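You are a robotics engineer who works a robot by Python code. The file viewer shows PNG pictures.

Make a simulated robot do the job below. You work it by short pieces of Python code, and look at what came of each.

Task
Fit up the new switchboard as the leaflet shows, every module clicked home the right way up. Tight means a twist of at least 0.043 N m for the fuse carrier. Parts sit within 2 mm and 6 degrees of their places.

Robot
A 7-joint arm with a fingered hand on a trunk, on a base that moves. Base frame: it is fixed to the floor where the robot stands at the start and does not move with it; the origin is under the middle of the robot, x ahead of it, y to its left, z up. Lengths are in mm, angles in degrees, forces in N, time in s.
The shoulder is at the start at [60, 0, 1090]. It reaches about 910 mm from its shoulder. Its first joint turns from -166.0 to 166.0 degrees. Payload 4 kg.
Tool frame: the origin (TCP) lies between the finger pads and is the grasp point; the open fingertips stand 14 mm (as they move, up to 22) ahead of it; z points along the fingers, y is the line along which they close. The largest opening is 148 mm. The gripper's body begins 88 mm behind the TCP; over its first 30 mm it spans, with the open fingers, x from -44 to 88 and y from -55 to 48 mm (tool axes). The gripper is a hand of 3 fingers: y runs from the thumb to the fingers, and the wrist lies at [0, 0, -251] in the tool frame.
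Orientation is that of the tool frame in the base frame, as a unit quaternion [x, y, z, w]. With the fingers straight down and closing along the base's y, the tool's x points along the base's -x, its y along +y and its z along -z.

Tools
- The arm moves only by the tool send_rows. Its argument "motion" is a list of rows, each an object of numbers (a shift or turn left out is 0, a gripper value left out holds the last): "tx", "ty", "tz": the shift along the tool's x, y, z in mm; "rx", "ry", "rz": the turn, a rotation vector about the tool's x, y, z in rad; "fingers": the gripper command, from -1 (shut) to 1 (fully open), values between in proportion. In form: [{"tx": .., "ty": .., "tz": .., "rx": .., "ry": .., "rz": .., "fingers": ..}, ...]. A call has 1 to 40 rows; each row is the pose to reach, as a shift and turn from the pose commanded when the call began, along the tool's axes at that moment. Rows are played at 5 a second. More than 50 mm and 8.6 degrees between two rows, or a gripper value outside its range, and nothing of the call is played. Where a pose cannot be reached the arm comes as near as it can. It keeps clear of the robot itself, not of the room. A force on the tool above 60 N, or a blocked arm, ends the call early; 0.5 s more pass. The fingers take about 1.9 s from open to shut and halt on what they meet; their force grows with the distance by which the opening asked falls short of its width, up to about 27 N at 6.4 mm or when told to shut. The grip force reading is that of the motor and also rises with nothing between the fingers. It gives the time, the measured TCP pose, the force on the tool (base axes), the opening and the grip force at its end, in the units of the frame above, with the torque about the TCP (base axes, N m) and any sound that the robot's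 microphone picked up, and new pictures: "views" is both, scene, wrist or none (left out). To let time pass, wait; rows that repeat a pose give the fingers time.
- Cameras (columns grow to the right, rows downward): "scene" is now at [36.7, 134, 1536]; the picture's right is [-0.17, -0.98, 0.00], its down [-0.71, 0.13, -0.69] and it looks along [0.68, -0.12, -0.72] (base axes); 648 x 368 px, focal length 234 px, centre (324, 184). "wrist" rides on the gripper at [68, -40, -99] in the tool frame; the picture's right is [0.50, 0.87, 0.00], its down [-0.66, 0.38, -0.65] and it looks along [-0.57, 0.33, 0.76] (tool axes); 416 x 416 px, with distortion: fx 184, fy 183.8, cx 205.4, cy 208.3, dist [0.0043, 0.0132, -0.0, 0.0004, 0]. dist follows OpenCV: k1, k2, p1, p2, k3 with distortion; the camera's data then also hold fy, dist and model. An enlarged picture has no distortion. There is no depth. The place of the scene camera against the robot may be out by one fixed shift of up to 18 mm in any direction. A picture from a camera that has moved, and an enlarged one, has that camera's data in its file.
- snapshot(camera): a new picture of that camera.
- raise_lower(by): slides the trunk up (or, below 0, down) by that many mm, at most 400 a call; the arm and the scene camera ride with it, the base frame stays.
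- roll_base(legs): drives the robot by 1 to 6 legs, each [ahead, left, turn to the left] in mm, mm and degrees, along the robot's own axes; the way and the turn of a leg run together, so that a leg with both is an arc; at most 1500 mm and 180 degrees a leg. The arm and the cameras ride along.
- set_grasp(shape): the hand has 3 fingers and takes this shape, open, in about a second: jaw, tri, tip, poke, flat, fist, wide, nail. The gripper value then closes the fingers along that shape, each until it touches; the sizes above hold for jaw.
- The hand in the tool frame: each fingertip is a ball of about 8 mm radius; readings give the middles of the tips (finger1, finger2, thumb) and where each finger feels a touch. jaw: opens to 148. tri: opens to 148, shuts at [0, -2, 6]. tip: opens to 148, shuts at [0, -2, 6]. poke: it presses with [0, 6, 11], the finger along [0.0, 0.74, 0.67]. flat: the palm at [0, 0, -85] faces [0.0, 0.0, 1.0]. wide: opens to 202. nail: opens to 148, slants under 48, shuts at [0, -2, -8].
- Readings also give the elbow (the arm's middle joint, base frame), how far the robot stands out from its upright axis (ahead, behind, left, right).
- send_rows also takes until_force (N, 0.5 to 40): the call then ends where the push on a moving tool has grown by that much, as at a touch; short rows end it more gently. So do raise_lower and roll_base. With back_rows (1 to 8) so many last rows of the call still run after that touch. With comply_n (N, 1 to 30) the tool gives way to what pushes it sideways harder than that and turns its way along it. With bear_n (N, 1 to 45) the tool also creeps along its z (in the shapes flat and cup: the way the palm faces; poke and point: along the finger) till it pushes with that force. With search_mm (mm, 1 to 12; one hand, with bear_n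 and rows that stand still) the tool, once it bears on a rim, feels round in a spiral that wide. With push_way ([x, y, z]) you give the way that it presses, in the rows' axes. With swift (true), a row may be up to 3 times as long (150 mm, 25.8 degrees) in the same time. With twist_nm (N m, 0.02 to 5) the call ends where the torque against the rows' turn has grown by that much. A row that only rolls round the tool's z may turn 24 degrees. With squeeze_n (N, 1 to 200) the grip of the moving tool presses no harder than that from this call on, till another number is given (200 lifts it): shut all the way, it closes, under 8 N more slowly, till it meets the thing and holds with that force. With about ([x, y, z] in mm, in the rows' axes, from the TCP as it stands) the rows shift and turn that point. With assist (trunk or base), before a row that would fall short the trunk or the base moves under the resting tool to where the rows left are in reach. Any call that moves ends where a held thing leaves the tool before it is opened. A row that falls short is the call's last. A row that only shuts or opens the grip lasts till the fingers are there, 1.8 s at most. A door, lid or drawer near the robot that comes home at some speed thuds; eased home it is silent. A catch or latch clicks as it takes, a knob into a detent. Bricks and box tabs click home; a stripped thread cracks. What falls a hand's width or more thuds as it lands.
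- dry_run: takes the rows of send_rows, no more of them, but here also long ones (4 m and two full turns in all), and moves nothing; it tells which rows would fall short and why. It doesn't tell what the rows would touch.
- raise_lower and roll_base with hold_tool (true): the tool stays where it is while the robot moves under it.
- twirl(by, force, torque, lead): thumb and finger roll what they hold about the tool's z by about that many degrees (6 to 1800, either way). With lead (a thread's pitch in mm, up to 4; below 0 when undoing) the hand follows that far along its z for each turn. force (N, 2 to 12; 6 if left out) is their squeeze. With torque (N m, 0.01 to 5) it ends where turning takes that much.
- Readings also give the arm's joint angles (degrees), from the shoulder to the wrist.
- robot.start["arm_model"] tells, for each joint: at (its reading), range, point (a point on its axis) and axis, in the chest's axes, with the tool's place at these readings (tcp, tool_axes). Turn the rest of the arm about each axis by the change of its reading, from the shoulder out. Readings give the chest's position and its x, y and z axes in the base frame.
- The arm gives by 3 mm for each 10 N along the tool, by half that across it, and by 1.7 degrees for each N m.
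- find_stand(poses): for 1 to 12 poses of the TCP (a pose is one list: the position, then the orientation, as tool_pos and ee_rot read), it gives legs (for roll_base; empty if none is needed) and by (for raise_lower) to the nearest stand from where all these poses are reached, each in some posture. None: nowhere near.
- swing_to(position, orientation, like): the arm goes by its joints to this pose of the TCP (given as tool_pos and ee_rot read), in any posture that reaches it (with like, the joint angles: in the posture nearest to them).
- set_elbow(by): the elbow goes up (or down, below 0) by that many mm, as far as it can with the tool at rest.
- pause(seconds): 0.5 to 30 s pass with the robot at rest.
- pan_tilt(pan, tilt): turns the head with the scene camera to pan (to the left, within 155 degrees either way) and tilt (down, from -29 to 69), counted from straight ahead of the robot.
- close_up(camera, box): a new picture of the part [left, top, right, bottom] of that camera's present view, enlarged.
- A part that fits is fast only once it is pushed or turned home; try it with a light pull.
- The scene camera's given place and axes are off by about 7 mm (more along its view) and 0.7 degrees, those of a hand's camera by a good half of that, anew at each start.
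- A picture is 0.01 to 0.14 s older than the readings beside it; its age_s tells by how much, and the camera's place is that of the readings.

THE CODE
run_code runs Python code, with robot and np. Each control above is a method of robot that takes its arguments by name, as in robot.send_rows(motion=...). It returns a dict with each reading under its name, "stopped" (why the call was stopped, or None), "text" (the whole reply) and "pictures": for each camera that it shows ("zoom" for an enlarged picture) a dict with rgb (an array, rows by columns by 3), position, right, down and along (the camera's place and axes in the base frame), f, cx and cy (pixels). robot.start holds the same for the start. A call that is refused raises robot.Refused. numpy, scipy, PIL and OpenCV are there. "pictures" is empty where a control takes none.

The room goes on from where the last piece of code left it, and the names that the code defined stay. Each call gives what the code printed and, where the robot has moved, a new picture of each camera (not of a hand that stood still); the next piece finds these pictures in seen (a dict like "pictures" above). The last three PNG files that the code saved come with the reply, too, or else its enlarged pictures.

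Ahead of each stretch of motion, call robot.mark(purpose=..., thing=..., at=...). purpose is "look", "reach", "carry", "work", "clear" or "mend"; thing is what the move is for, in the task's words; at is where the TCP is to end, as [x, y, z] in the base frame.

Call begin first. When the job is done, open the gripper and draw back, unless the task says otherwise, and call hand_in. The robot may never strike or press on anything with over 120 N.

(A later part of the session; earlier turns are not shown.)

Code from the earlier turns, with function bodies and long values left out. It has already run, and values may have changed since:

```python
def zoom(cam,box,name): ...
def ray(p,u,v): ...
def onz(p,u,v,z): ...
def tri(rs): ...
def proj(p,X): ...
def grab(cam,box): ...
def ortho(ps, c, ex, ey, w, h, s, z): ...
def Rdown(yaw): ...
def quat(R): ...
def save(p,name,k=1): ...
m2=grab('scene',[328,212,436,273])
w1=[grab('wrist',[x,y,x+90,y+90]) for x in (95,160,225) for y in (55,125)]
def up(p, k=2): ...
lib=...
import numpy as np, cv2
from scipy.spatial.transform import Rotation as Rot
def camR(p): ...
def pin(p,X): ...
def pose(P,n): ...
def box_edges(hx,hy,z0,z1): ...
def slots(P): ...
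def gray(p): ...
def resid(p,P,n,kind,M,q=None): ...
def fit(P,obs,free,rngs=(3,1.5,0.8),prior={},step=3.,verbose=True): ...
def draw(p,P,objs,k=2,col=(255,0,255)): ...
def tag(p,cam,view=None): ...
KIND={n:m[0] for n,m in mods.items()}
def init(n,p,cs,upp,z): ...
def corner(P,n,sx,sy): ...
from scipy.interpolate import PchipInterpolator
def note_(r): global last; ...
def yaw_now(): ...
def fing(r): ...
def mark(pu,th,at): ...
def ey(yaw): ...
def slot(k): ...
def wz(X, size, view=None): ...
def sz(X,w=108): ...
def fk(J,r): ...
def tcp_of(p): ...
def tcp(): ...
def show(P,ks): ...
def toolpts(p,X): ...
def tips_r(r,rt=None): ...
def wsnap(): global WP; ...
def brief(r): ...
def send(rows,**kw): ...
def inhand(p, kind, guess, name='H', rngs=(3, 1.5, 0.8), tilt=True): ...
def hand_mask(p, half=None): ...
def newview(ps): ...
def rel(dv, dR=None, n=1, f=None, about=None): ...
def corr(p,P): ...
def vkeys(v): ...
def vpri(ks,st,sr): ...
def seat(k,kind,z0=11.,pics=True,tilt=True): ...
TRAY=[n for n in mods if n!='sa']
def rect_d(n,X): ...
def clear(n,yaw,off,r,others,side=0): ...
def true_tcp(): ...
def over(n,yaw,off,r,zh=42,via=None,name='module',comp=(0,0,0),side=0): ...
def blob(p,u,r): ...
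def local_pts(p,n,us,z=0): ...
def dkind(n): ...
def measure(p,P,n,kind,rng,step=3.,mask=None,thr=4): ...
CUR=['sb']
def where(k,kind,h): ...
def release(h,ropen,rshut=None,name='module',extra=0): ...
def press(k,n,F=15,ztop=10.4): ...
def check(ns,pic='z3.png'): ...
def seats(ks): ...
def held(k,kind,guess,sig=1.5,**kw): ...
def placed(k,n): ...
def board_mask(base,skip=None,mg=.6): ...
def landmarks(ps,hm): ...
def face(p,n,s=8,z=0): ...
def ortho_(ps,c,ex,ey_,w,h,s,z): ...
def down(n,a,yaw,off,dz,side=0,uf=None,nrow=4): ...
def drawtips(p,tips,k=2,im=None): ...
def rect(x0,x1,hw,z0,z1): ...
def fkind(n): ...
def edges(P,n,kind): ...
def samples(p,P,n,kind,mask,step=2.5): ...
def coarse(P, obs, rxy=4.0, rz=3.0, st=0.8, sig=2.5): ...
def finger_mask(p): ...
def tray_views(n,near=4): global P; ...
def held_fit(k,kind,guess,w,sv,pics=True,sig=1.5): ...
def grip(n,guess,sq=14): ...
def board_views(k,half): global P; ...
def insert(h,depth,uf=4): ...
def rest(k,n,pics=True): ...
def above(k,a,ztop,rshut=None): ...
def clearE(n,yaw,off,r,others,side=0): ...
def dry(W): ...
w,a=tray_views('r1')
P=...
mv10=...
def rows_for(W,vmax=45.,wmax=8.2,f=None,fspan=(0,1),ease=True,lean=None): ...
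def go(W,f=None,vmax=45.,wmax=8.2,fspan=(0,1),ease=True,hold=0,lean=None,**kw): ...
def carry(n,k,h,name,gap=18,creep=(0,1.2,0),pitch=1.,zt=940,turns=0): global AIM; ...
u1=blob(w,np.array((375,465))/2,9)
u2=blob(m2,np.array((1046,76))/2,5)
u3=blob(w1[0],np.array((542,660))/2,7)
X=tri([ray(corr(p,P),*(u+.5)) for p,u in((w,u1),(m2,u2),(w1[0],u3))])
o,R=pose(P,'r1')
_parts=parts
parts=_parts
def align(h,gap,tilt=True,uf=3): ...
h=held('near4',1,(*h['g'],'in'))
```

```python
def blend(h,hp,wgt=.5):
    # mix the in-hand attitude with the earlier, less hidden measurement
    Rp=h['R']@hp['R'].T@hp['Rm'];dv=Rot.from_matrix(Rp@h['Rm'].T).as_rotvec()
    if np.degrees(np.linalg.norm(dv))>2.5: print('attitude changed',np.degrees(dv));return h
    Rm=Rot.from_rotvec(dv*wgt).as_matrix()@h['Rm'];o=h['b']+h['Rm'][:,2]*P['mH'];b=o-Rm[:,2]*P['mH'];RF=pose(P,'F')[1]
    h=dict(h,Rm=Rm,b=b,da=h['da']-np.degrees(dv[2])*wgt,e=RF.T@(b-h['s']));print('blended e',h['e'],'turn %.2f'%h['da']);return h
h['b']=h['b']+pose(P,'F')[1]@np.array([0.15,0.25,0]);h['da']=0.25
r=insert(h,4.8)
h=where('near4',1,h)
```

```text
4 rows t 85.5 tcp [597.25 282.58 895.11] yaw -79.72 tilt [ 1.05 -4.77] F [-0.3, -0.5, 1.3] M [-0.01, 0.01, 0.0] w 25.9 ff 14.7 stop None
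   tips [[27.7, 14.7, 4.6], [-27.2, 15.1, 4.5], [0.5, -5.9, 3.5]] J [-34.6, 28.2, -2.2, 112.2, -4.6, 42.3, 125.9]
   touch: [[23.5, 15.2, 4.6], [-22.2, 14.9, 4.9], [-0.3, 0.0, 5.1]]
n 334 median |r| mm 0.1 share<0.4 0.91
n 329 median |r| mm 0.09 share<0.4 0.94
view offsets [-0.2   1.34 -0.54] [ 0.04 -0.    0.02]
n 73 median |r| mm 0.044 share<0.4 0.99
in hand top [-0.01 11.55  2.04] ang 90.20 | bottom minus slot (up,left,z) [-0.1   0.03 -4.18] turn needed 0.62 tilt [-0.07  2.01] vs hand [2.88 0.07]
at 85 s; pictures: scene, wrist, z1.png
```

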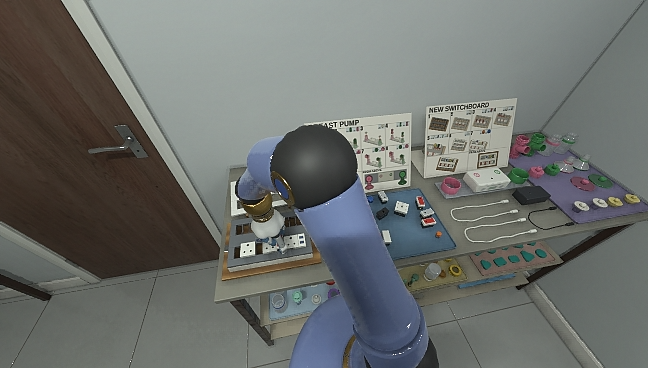

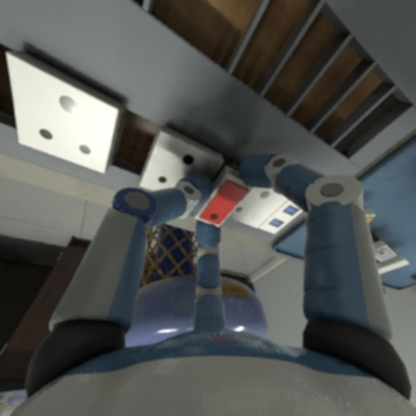

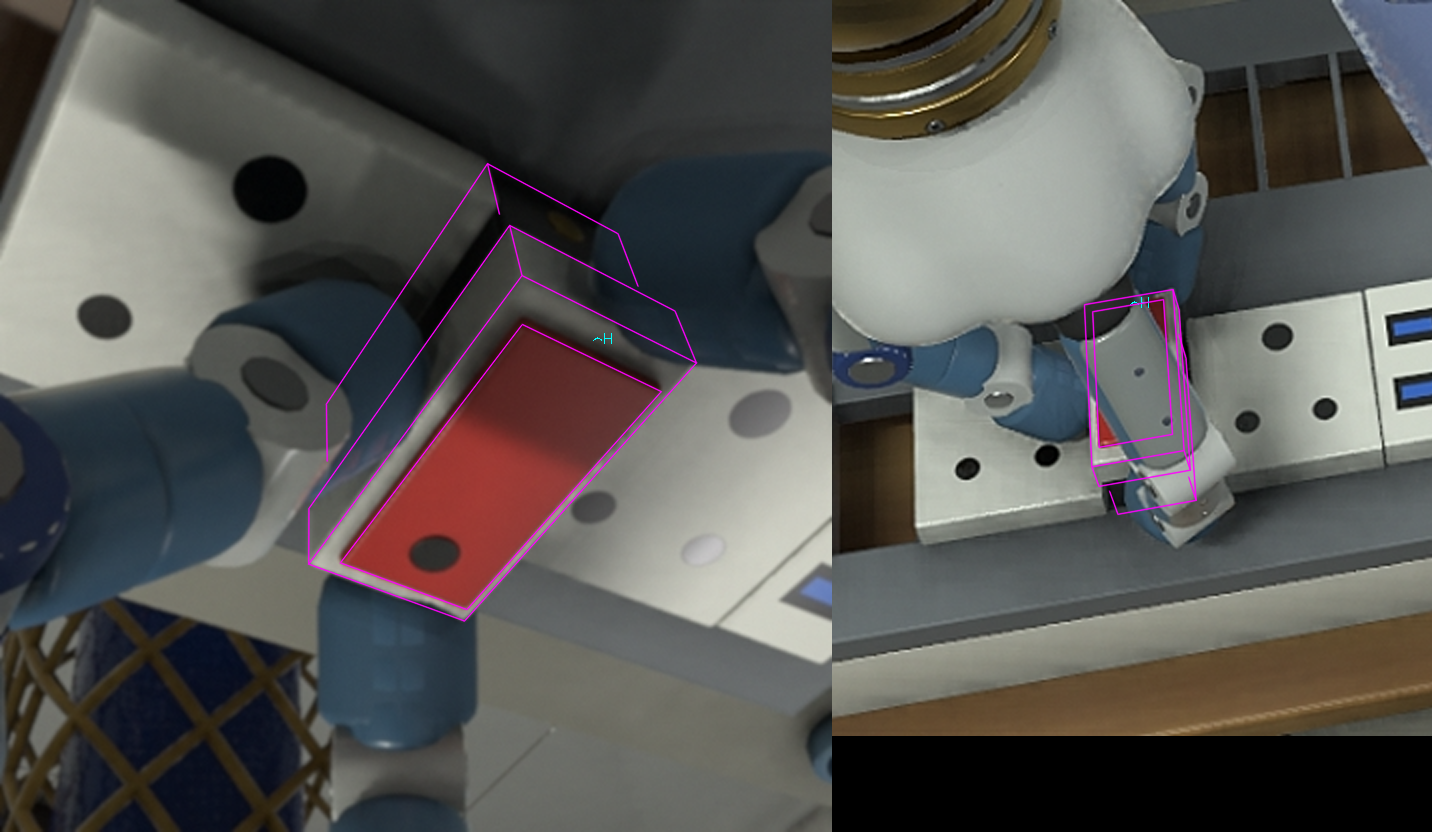

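```python
def let_go(h,ropen,name,level=0.):
    mark('work',name,h['s']+[0,0,27])
    if level:
        R=tcp()[1];dR=Rot.from_matrix(Rdown(yaw_now())@R.T).as_rotvec()*level;b=h['b']-h['a']+tcp()[0]
        rows=rel([0,0,0],dR,3,f=fing(ropen-3),about=b);rows.append(dict(rows[-1],fingers=fing(ropen)))
    else: rows=[{'fingers':fing(ropen)}]
    return send(rows)
def press(k,F=16,ztop=10.5):
    s=slot(k);z=true_tcp()[2]-(s[2]+ztop+16.7)
    zs=list(np.linspace(0,z,max(2,int(np.ceil(z/4.))+1))[1:])+[z+2*i for i in range(1,int(F*.3/2)+5)]
    r=send([{'tz':float(t)} for t in zs],until_force=F)
    return 'snap' in r['text'] or 'click' in r['text']
let_go(h,38,'red switch module',level=.75)
e,a=rest('near4','r1')
```

```text
4 rows t 87.6 tcp [599.22 277.49 896.43] yaw -79.69 tilt [ 0.49 -1.04] F [-1.0, -0.1, 1.9] M [0.06, 0.01, 0.01] w 60.9 ff 0.0 stop None
   tips [[34.0, 20.0, 6.1], [-33.0, 18.5, 6.1], [-0.3, -38.6, 5.2]] J [-30.9, 26.6, -0.5, 114.5, -1.4, 39.2, 121.5]
   touch: [-, -, [-1.6, -40.2, 15.3]]
n 438 median |r| mm 0.088 share<0.4 0.92
n 351 median |r| mm 0.086 share<0.4 0.95
view offsets [-0.71  3.08 -0.45] [-0.05 -0.03 -0.  ]
n 120 median |r| mm 0.051 share<0.4 0.98
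near4 top minus slot [ 0.85 -1.67 25.16] turn -0.13 tilt [ 0.81 -2.89]
at 88 s; pictures: scene, wrist, z2.png
```

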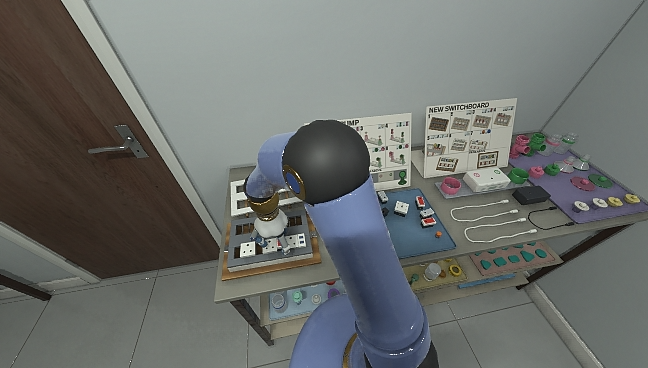

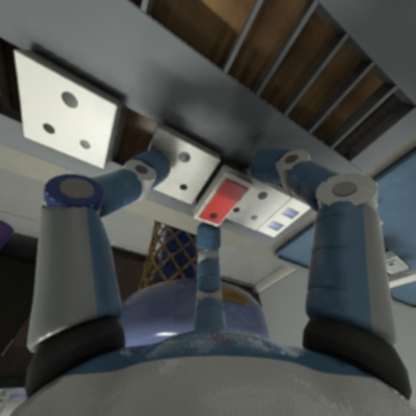

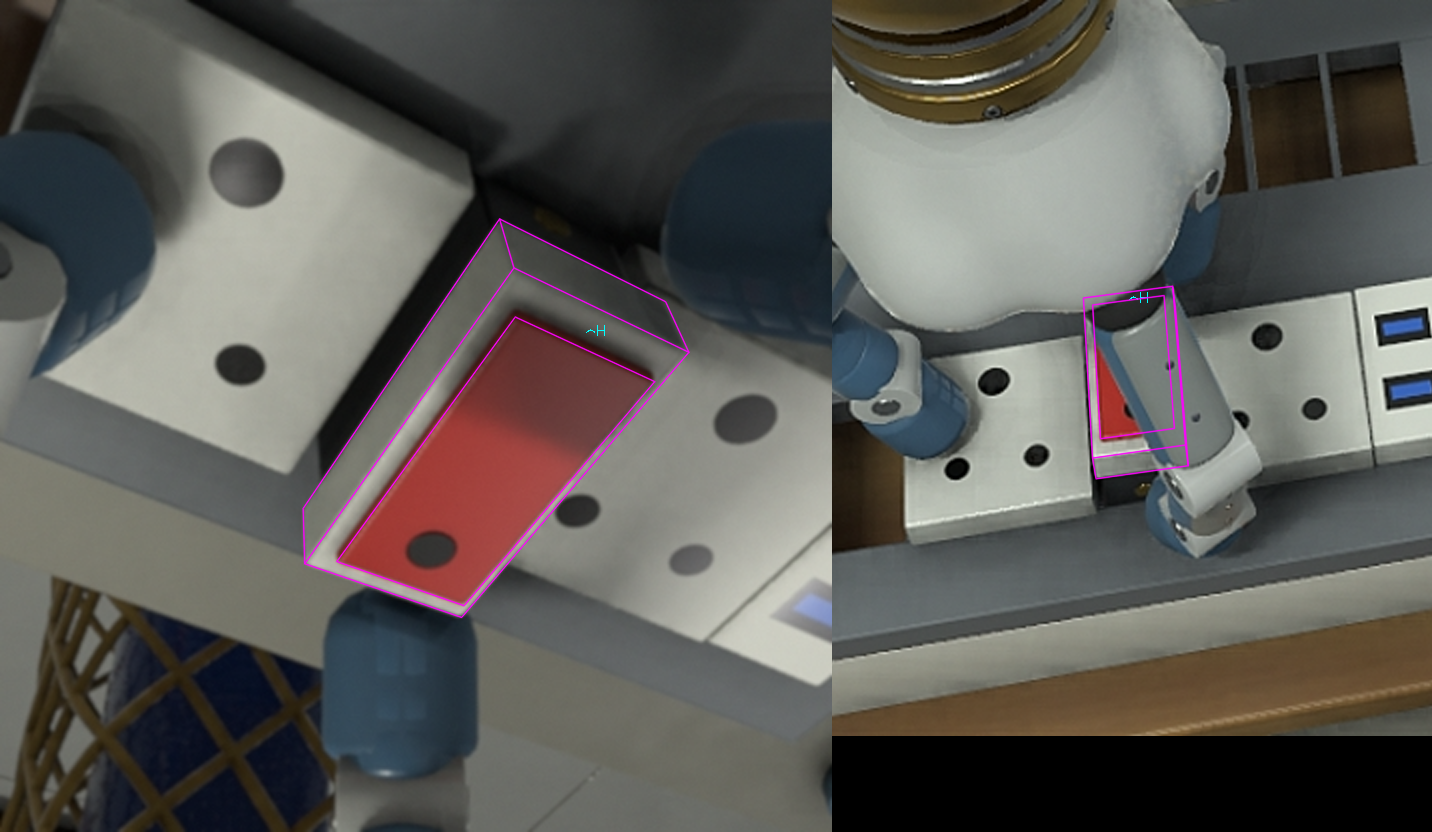

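```python
def above(k,a,e,rshut=None,extra=0.):
    s=slot(k);RF=pose(P,'F')[1];R=tcp()[1];dR=Rot.from_matrix(Rdown(yaw_now())@R.T).as_rotvec()
    d=s+RF@e-a;up_=max(2.,d[2]+18.5+extra);f=-1 if rshut is None else fing(rshut)
    rows=([rel([0,0,up_*.55])[0]] if up_>6 else [])+[rel([0,0,up_])[0],rel([d[0]*.4,d[1]*.4,up_+.5],dR*.4,f=f)[0],rel([d[0]*.8,d[1]*.8,up_+.5],dR*.8)[0],rel([d[0],d[1],up_],dR)[0]]
    return send(rows)
def press(k,e,F=16,extra=0.):
    s=slot(k);RF=pose(P,'F')[1];z0=true_tcp()[2]-(s[2]+16.7+extra);zc=max(0.,z0-e[2]);z=z0-10.5
    zs=list(np.linspace(0,z,max(2,int(np.ceil(z/3.5))+1))[1:])+[z+2*i for i in range(1,int(F*.3/2)+6)]
    lat=-RF@np.array([e[0],e[1],0])
    r=send([rel(lat*np.clip((t-zc-1)/6,0,1)+[0,0,-t])[0] for t in zs],until_force=F)
    return 'snap' in r['text'] or 'click' in r['text']
above('near4',a,e,extra=2)
ok=press('near4',e,extra=2);print('snap',ok)
e,a=rest('near4','r1')
if ok: placed('near4','r1')
```

```text
5 rows t 89.1 tcp [599.73 269.26 914.23] yaw -79.64 tilt [-0.4  -0.45] F [-0.2, -0.5, -0.2] M [0.02, -0.02, 0.04] w 35.8 ff 0.0 stop None
   tips [[22.8, 14.8, 5.9], [-22.9, 12.7, 5.8], [-0.8, -23.6, 5.4]] J [-28.9, 23.9, -0.2, 115.0, -0.1, 41.7, 118.7]
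12 rows t 92.6 tcp [600.62 271.41 897.57] yaw -79.74 tilt [-0.41 -0.49] F [-1.1, -0.2, 2.2] M [0.0, 0.02, 0.01] w 0.3 ff 14.1 stop stopped in row 10: the force on the tool changed by as much as was asked; the commanded pose now lies on the row's line, as far along as the tool got
   tips [[6.2, 4.1, 5.5], [-5.6, 3.3, 6.5], [-0.2, -4.7, 5.8]] J [-29.2, 26.0, -0.3, 115.2, 0.1, 39.4, 118.8]
   heard: snap
   stopped in row 10: the force on the tool changed by as much as was asked; the commanded pose now lies on the row's line, as far along as the tool got
snap True
n 341 median |r| mm 0.087 share<0.4 0.97
n 390 median |r| mm 0.079 share<0.4 0.94
view offsets [-1.14  1.08 -0.05] [-0.1  -0.08  0.03]
n 37 median |r| mm 0.075 share<0.4 0.97
near4 top minus slot [ 0.53  0.14 10.45] turn 0.66 tilt [0.61 0.85]
at 93 s; pictures: scene, wrist, z2.png
```

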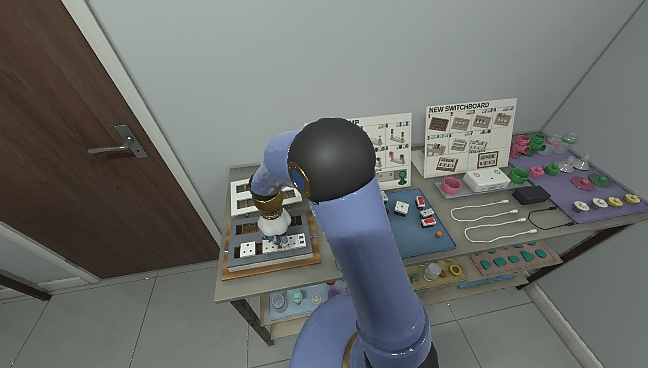

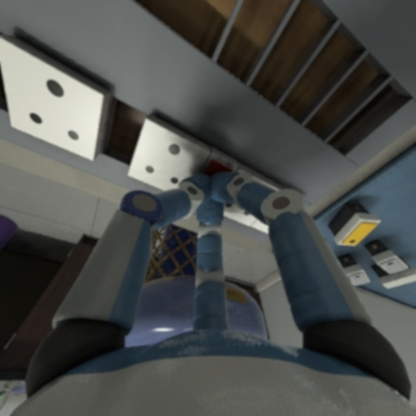

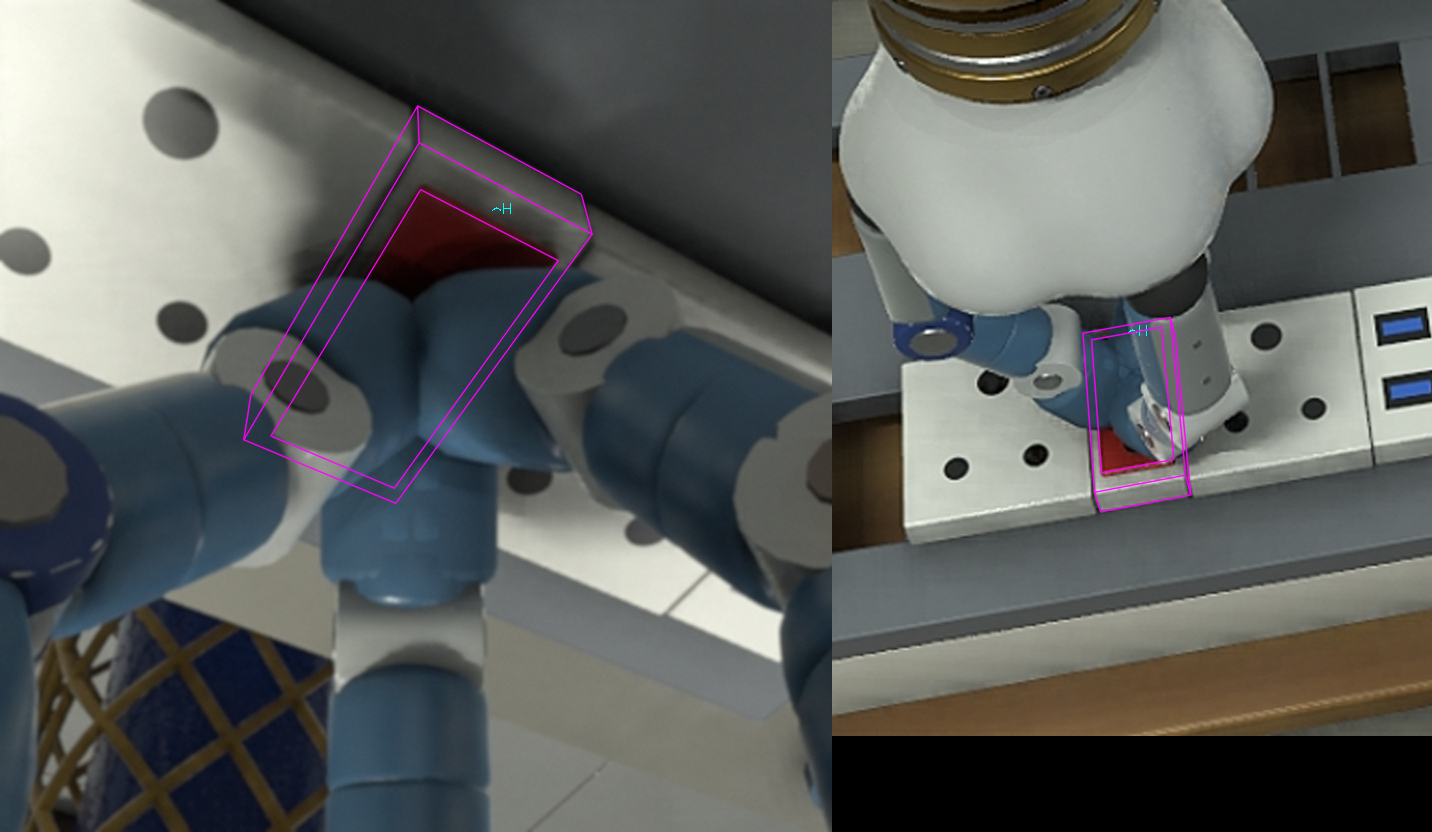

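```python
check(['r2','r3','g4','dim'])
CUR[0]='r2';yaw=P['r2.a']+90
a=over('r2',yaw,10.5,39,zh=28,name='red switch module')
print(clear('r2',yaw,10.5,39,TRAY))
top,a=down('r2',a,yaw,10.5,5.2,uf=3)
if last['stopped'] is None and abs(top[0])<2.8 and abs(top[2]-5.2)<1.6 and 9<top[1]<13:
    h=grip('r2',(0,top[1]+.8,top[2]-1.8,-90))
```

```text
r2 edge points on the outline 46 of 46
r3 edge points on the outline 46 of 46
g4 edge points on the outline 46 of 46
dim edge points on the outline 60 of 60
15 rows t 96.1 tcp [ 694.95 -244.66  880.85] yaw 12.27 tilt [0.12 0.16] F [0.5, 0.4, -0.1] M [0.0, 0.05, 0.0] w 61.2 ff 0.1 stop None
   tips [[32.7, 18.5, 6.0], [-33.7, 18.6, 6.0], [0.1, -38.8, 6.6]] J [44.7, 37.6, 3.0, 97.8, -2.3, 44.6, -42.6]
n 215 median |r| mm 0.072 share<0.4 0.92
view offset [ 1.99 -0.63 -0.79] module moved [ 0.03 -0.12  0.03]
tcp minus aim [ 1.85 -0.65 -2.52]
[(9.8, 'g4', 3.1), (22.8, 'g4', 3.1), (-0.5, 'fuse', 30.6)]
4 rows t 97.3 tcp [ 693.45 -243.83  857.88] yaw 11.58 tilt [0.07 0.08] F [0.6, -0.3, 0.2] M [-0.03, -0.01, 0.0] w 61.2 ff 0.1 stop None
   tips [[32.7, 18.5, 6.0], [-33.7, 18.6, 6.0], [0.1, -38.8, 6.6]] J [44.3, 39.6, 2.7, 98.9, -2.3, 41.5, -41.9]
n 192 median |r| mm 0.103 share<0.4 0.89
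view offset [1.59 0.87 0.61] module moved [-0.08  0.16 -0.14]
module top in tool [-1.56 10.15  3.92] yaw err -0.24
1 rows t 100.2 tcp [ 693.42 -243.75  858.22] yaw 11.58 tilt [0.11 0.07] F [0.5, 0.1, 0.5] M [-0.03, 0.0, 0.0] w 26.4 ff 12.1 stop None
   tips [[26.9, 14.2, 4.8], [-28.3, 16.0, 4.9], [0.2, -5.6, 3.5]] J [44.3, 39.5, 2.7, 98.9, -2.3, 41.5, -42.0]
   mean force: [0.08, 0.04, -0.07]
   touch: [[22.1, 14.3, 4.5], [-22.7, 15.8, 4.7], [0.1, -0.5, 5.3]]
n 85 median |r| mm 0.033 share<0.4 0.78
in hand top [-0.65 12.02  2.56] ang -90.16 | bottom minus slot (up,left,z) [   2.02 -625.53  -41.88] turn needed 89.68 tilt [5.88 0.04] vs hand [-6.01 -0.06]
at 100 s; pictures: scene, wrist, z3.png, z2.png, z1.png
```

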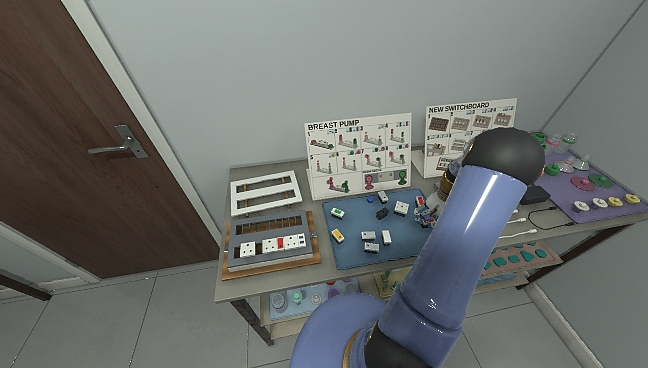

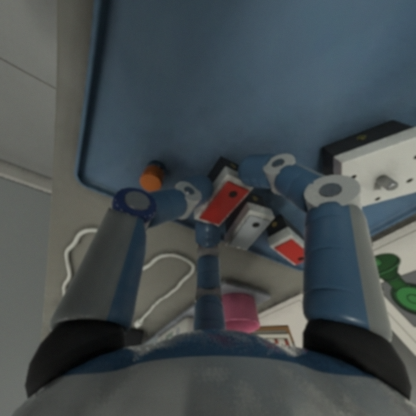

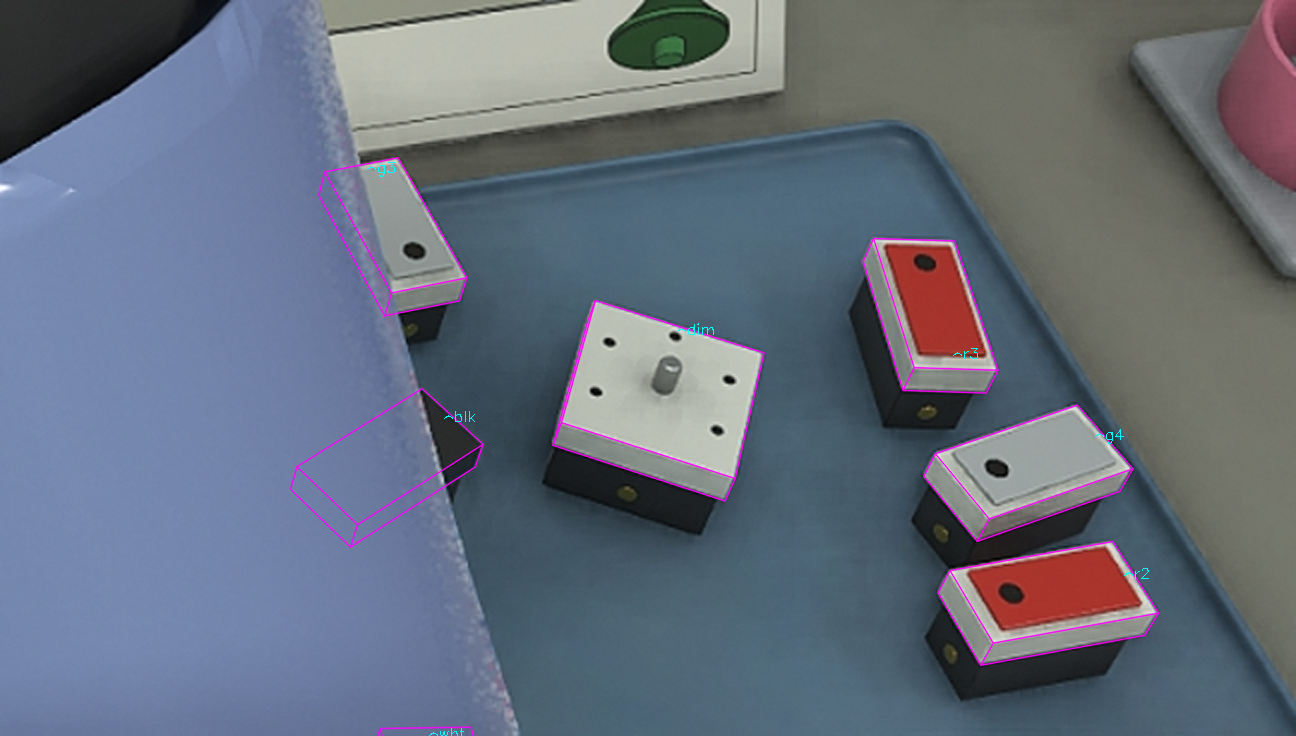

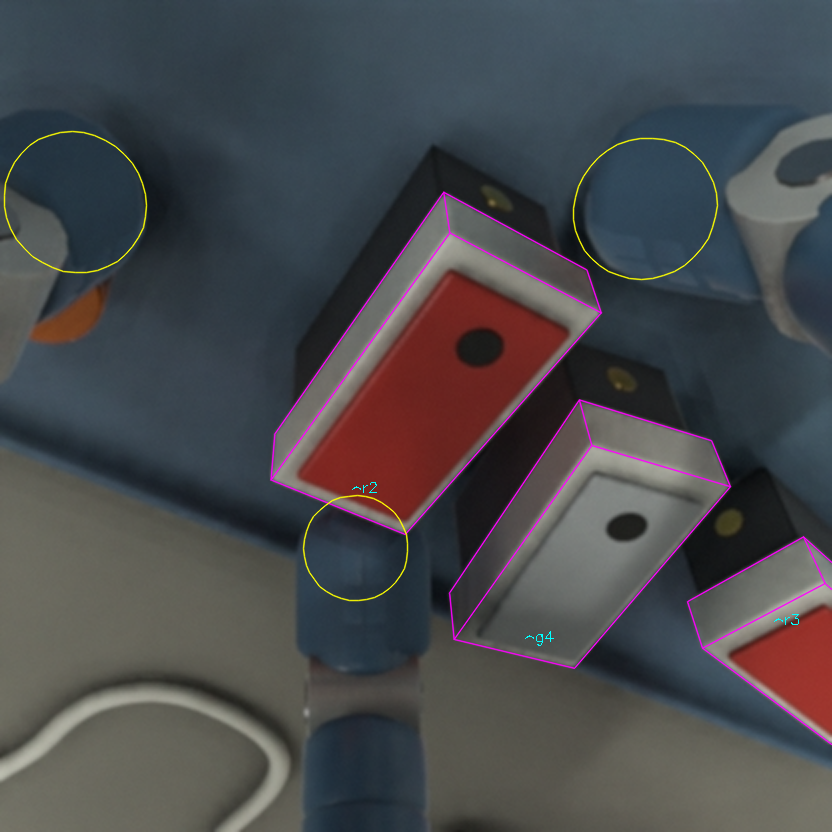

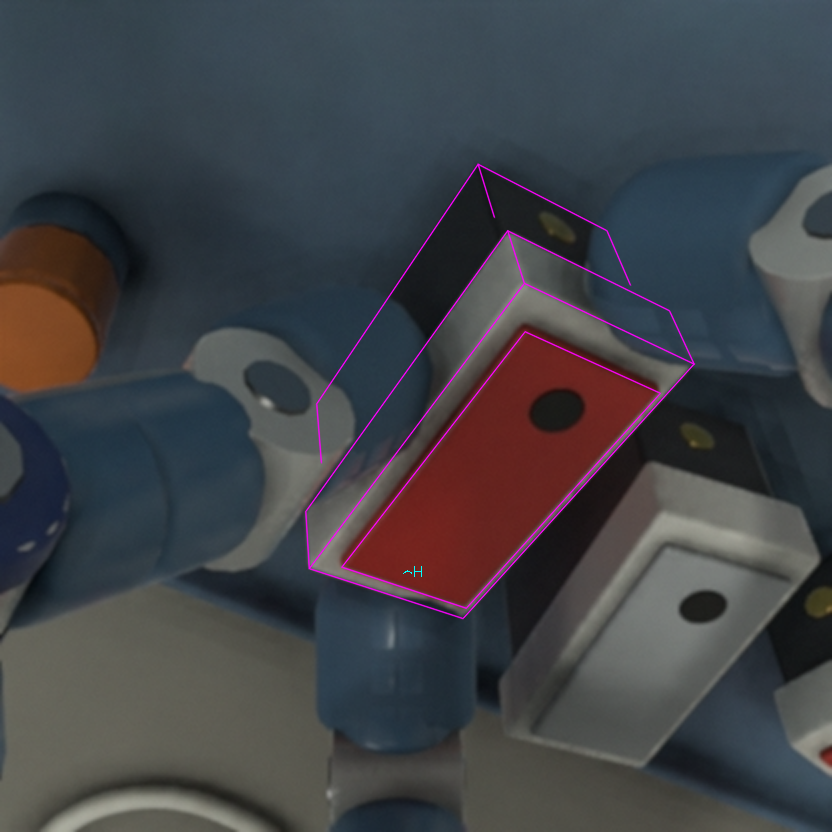

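```python
def carry(n,k,h,name,gap=18,creep=(0,1.2,0),frac=1.,addlean=0.,zt=940,turns=0):
    global AIM
    top=h['top']+creep;s=slot(k);zl=h['R'].T@h['Rm'][:,2]
    lean=np.cross(zl,[0,0,-1.])*[frac,.5,0]+[-np.radians(addlean),0,0]
    y0=yaw_now();yaw=P['F.a']-h['g'][3]+360*turns
    R=Rdown(yaw)@Rot.from_rotvec(lean).as_matrix()
    t=s+[0,0,gap]-R@(top-zl*P['mH']);AIM=t.copy();print('lean',np.degrees(lean),'yaw',y0,'->',yaw)
    p0=tcp()[0];u=t-p0;u[2]=0;L=np.linalg.norm(u);u/=L
    mark('carry',name,AIM-[0,0,gap+5])
    if n in TRAY: TRAY.remove(n)
    go([[p0[0],p0[1],p0[2]+36,y0],[*(p0+u*55)[:2],zt,y0+(yaw-y0)*.2],[*(t-u*35)[:2],zt,y0+(yaw-y0)*.93],[*t,yaw]],lean=lean)
    h=held(k,KIND[n],(*top,h['g'][3]),sig=2.5);print('tcp minus aim',h['a']-AIM);return h
h0=carry('r2','near2',h,'red switch module',creep=(0,.5,0),frac=.6)
```

```text
lean [-3.6   0.02  0.  ] yaw 11.583760158059855 -> 101.26629360179047
17 rows t 104.1 tcp [588.42 324.11 918.06] yaw 100.91 tilt [-0.97  3.6 ] F [-0.4, -0.5, 0.2] M [-0.01, 0.02, 0.0] w 25.1 ff 13.9 stop None
   tips [[26.9, 15.7, 4.8], [-28.3, 16.0, 4.9], [0.5, -3.6, 4.4]] J [-5.0, 30.0, 35.4, 110.8, -20.1, 43.7, -39.8]
   touch: [[20.9, 15.7, 5.4], [-23.2, 16.1, 5.4], [-0.4, 1.5, 5.5]]
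n 292 median |r| mm 0.111 share<0.4 0.97
n 317 median |r| mm 0.086 share<0.4 0.96
view offsets [-0.63  0.59  0.67] [ 0.06  0.1  -0.11]
n 106 median |r| mm 0.057 share<0.4 0.98
in hand top [-1.18 13.06  2.97] ang -91.12 | bottom minus slot (up,left,z) [-0.19 -0.97 18.91] turn needed 1.31 tilt [0.39 2.28] vs hand [-6.01  0.06]
tcp minus aim [-0.25 -1.68  1.26]
at 104 s; pictures: scene, wrist, z1.png
```

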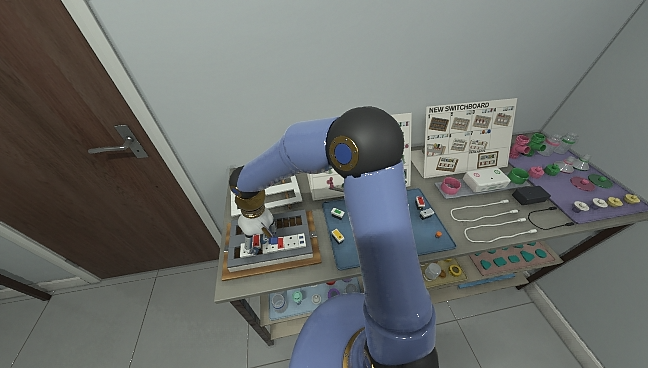

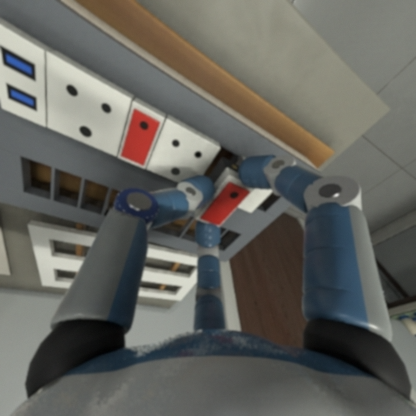

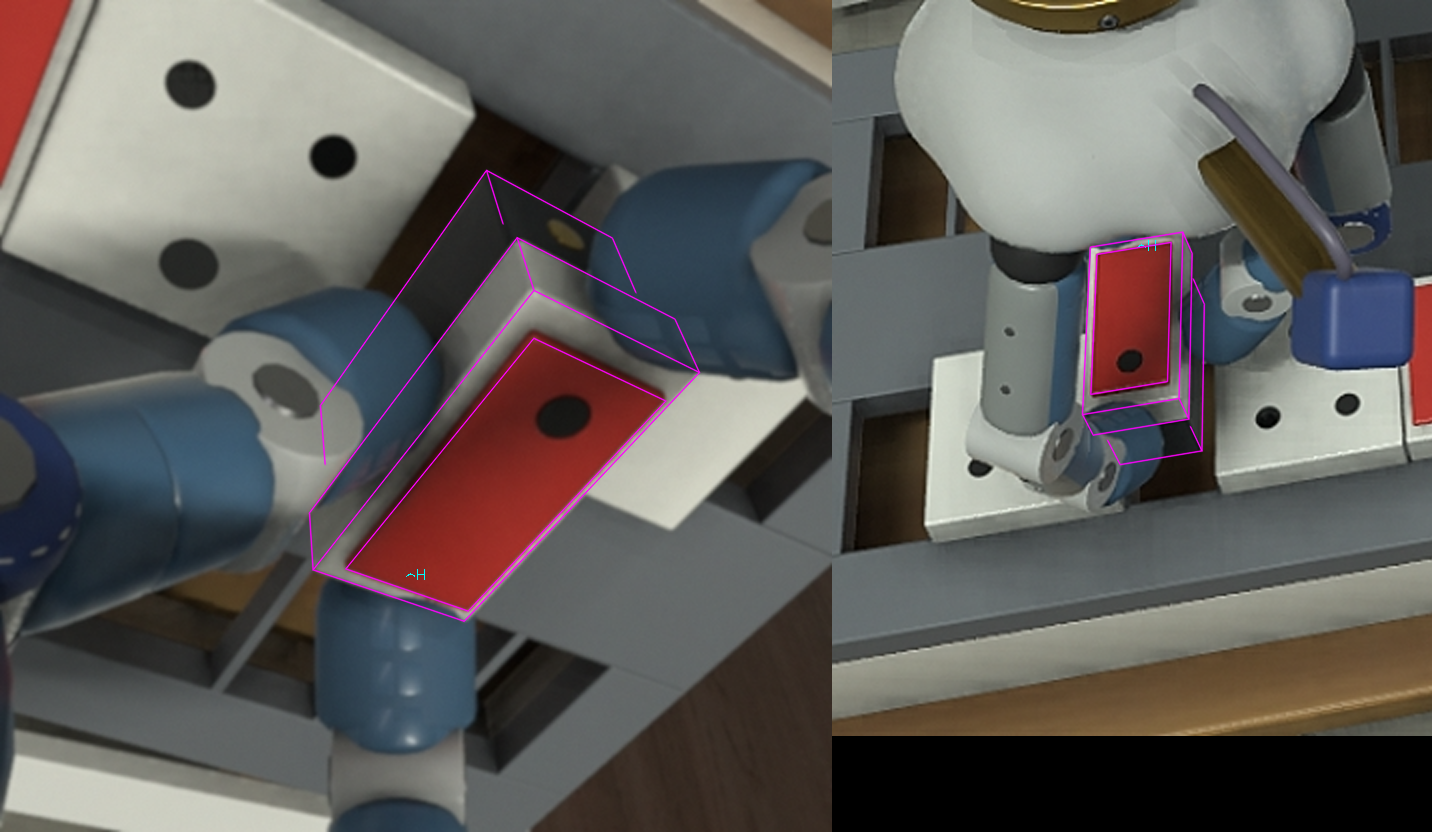

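```python
def seat_in(k,n,h0,depth=4.6,tilt=True,gap=3.):
    r=align(h0,gap,tilt=tilt)
    h=held(k,KIND[n],(*h0['g'],'in') if KIND[n]==1 else h0['g'],sig=2.5);h=blend(h,h0)
    if r['stopped'] or np.hypot(*h['e'][:2])>2.6 or h['e'][2]<.8: print('NOT INSERTING');return h,False
    r=insert(h,depth);h=where(k,KIND[n],h)
    return h,h['e'][2]<-2.5
h,ok=seat_in('near2','r2',h0,tilt=False)
```

```text
4 rows t 105.4 tcp [588.76 327.01 901.93] yaw 102.39 tilt [-0.97  3.47] F [-0.6, -1.0, 0.4] M [0.0, 0.02, -0.02] w 25.4 ff 13.9 stop None
   tips [[26.5, 15.0, 5.7], [-28.3, 16.0, 4.9], [-0.4, -5.0, 4.0]] J [-6.1, 32.3, 34.4, 110.7, -21.8, 42.0, -39.9]
   touch: [[21.8, 14.9, 4.9], [-22.7, 16.0, 4.6], [-0.2, 1.0, 4.2]]
n 243 median |r| mm 0.219 share<0.4 0.58
n 292 median |r| mm 0.094 share<0.4 0.96
view offsets [-0.  0.  0.] [ 0.07  0.06 -0.08]
n 69 median |r| mm 0.065 share<0.4 1.0
in hand top [-1.53 13.13  3.56] ang -91.49 | bottom minus slot (up,left,z) [1.83 1.67 1.49] turn needed 0.20 tilt [-0.81  1.42] vs hand [-5.01 -1.09]
blended e [1.55 1.43 1.5 ] turn 0.03
4 rows t 106.6 tcp [589.49 325.8  897.15] yaw 102.41 tilt [-1.    3.51] F [0.1, -0.3, 0.2] M [-0.04, -0.02, 0.0] w 24.5 ff 13.6 stop None
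   tips [[26.5, 15.0, 5.7], [-28.3, 16.0, 4.9], [-0.4, -4.7, 5.5]] J [-6.3, 32.6, 34.0, 111.2, -22.2, 41.1, -39.6]
   touch: [[22.4, 15.5, 4.9], [-23.2, 15.7, 5.5], [0.2, 0.2, 4.8]]
n 234 median |r| mm 0.131 share<0.4 0.94
n 276 median |r| mm 0.083 share<0.4 0.95
view offsets [-1.8   0.24  0.41] [ 0.    0.04 -0.11]
n 72 median |r| mm 0.047 share<0.4 1.0
in hand top [-0.91 12.5   2.83] ang -90.84 | bottom minus slot (up,left,z) [-0.42  0.7  -2.2 ] turn needed -0.47 tilt [-0.02  0.52] vs hand [-4.16 -0.34]
at 107 s; pictures: scene, wrist, z1.png
```

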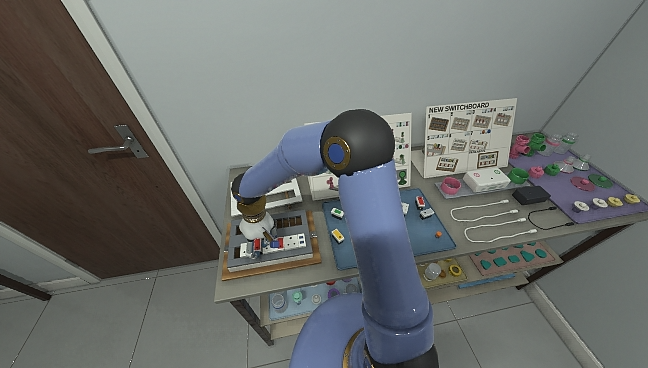

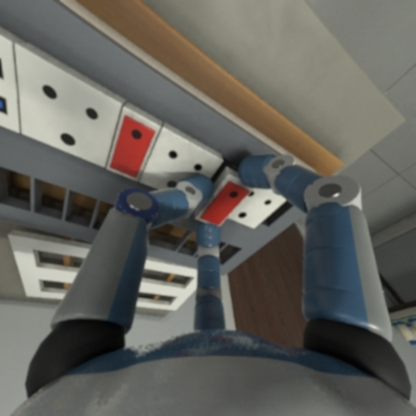

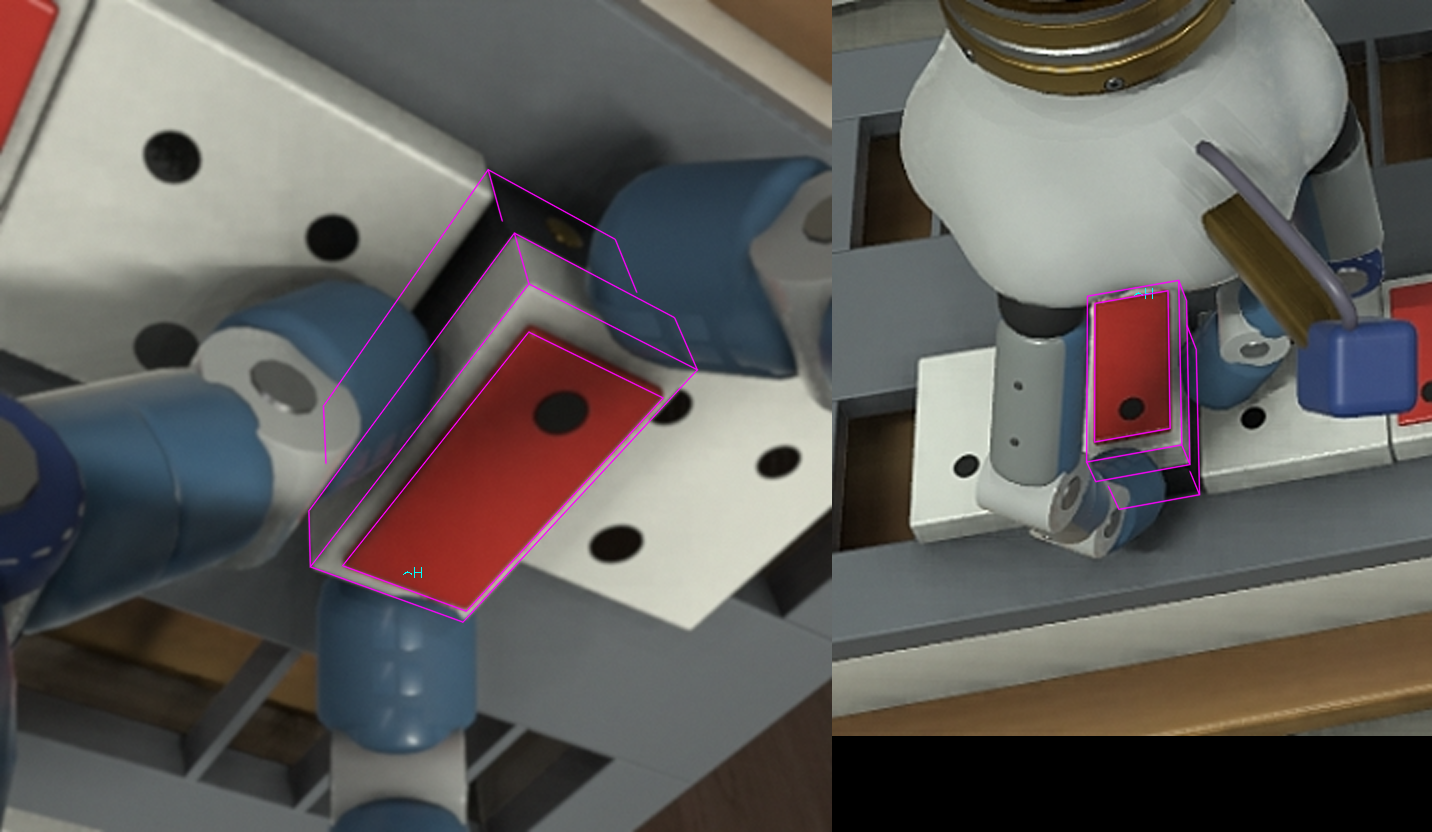

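```python
src=lib[lib.index('def fit('):lib.index('def draw(')]
src=src.replace("Q=dict(P);Q.update(zip(free,x));qs={}","Q=dict(P);Q.update(zip(free,x-100));qs={}").replace("[P[k] for k in free],method='lm'","[P[k]+100 for k in free],method='lm'").replace("map(float,s.x)","map(float,s.x-100)").replace("xtol=1e-5","xtol=1e-6")
exec(src)
r=send(rel([0,0,-2.5],n=2),until_force=4)
h=where('near2',1,h)
if h['e'][2]<-3.2:
    let_go(h,37,'red switch module')
    e,a=rest('near2','r2')
    if np.hypot(*e[:2])<2.5:
        above('near2',a,e,extra=2)
        ok=press('near2',e,extra=2);print('snap',ok)
        if ok: placed('near2','r2')
```

```text
2 rows t 107.3 tcp [588.53 326.05 895.86] yaw 102.41 tilt [-0.98  3.6 ] F [0.4, -0.5, 0.5] M [-0.03, -0.02, -0.03] w 24.5 ff 14.0 stop None
   tips [[26.5, 15.0, 5.7], [-28.3, 16.0, 4.9], [-0.4, -4.7, 5.5]] J [-6.4, 32.9, 33.9, 111.2, -22.4, 40.9, -39.6]
   touch: [[22.4, 14.5, 5.1], [-23.3, 15.5, 5.1], [0.3, 1.3, 5.5]]
n 241 median |r| mm 0.125 share<0.4 0.92
n 276 median |r| mm 0.09 share<0.4 0.95
view offsets [-0.18 -0.25  0.12] [ 0.08 -0.02 -0.12]
n 76 median |r| mm 0.045 share<0.4 1.0
in hand top [-0.96 12.66  2.82] ang -90.50 | bottom minus slot (up,left,z) [ 0.34  0.38 -3.72] turn needed -0.81 tilt [-0.23  0.79] vs hand [-4.52 -0.46]
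1 rows t 110.0 tcp [588.71 322.7  898.01] yaw 102.19 tilt [-0.88  2.88] F [0.7, -5.5, 7.1] M [-0.32, -0.07, -0.03] w 59.3 ff 0.1 stop None
   tips [[31.8, 19.3, 6.0], [-32.1, 19.5, 6.0], [0.2, -40.2, 7.7]] J [-6.7, 32.6, 33.6, 111.0, -22.6, 41.7, -39.3]
   mean force: [0.13, -0.87, 3.38]
   touch: [-, -, [-3.5, -43.1, 15.3]]
n 373 median |r| mm 0.11 share<0.4 0.94
n 268 median |r| mm 0.077 share<0.4 0.95
view offsets [ 0.08  0.94 -0.04] [ 0.06 -0.04 -0.1 ]
n 123 median |r| mm 0.045 share<0.4 0.98
near2 top minus slot [-0.14  1.11 25.12] turn 0.70 tilt [-0.38  1.64]
5 rows t 111.5 tcp [584.95 340.96 912.55] yaw 102.34 tilt [-0.08  0.67] F [-0.1, 0.6, 0.6] M [0.02, 0.01, -0.01] w 33.3 ff 0.1 stop None
   tips [[22.4, 12.3, 5.7], [-21.9, 13.1, 6.0], [-0.6, -22.3, 4.6]] J [-10.6, 32.5, 33.2, 107.3, -23.2, 46.5, -36.4]
12 rows t 114.2 tcp [586.7  339.62 904.57] yaw 102.49 tilt [0.21 0.91] F [0.5, 1.8, 2.9] M [0.0, 0.02, 0.03] w 9.5 ff 14.0 stop stopped in row 7: the force on the tool changed by as much as was asked; the commanded pose now lies on the row's line, as far along as the tool got
   tips [[0.8, 1.5, 2.8], [-7.6, 7.7, 3.7], [0.2, -8.3, 2.1]] J [-11.0, 33.0, 32.6, 107.8, -23.9, 45.2, -36.0]
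   stopped in row 7: the force on the tool changed by as much as was asked; the commanded pose now lies on the row's line, as far along as the tool got
snap False
at 114 s; pictures: scene, wrist, z1.png, z2.png
```

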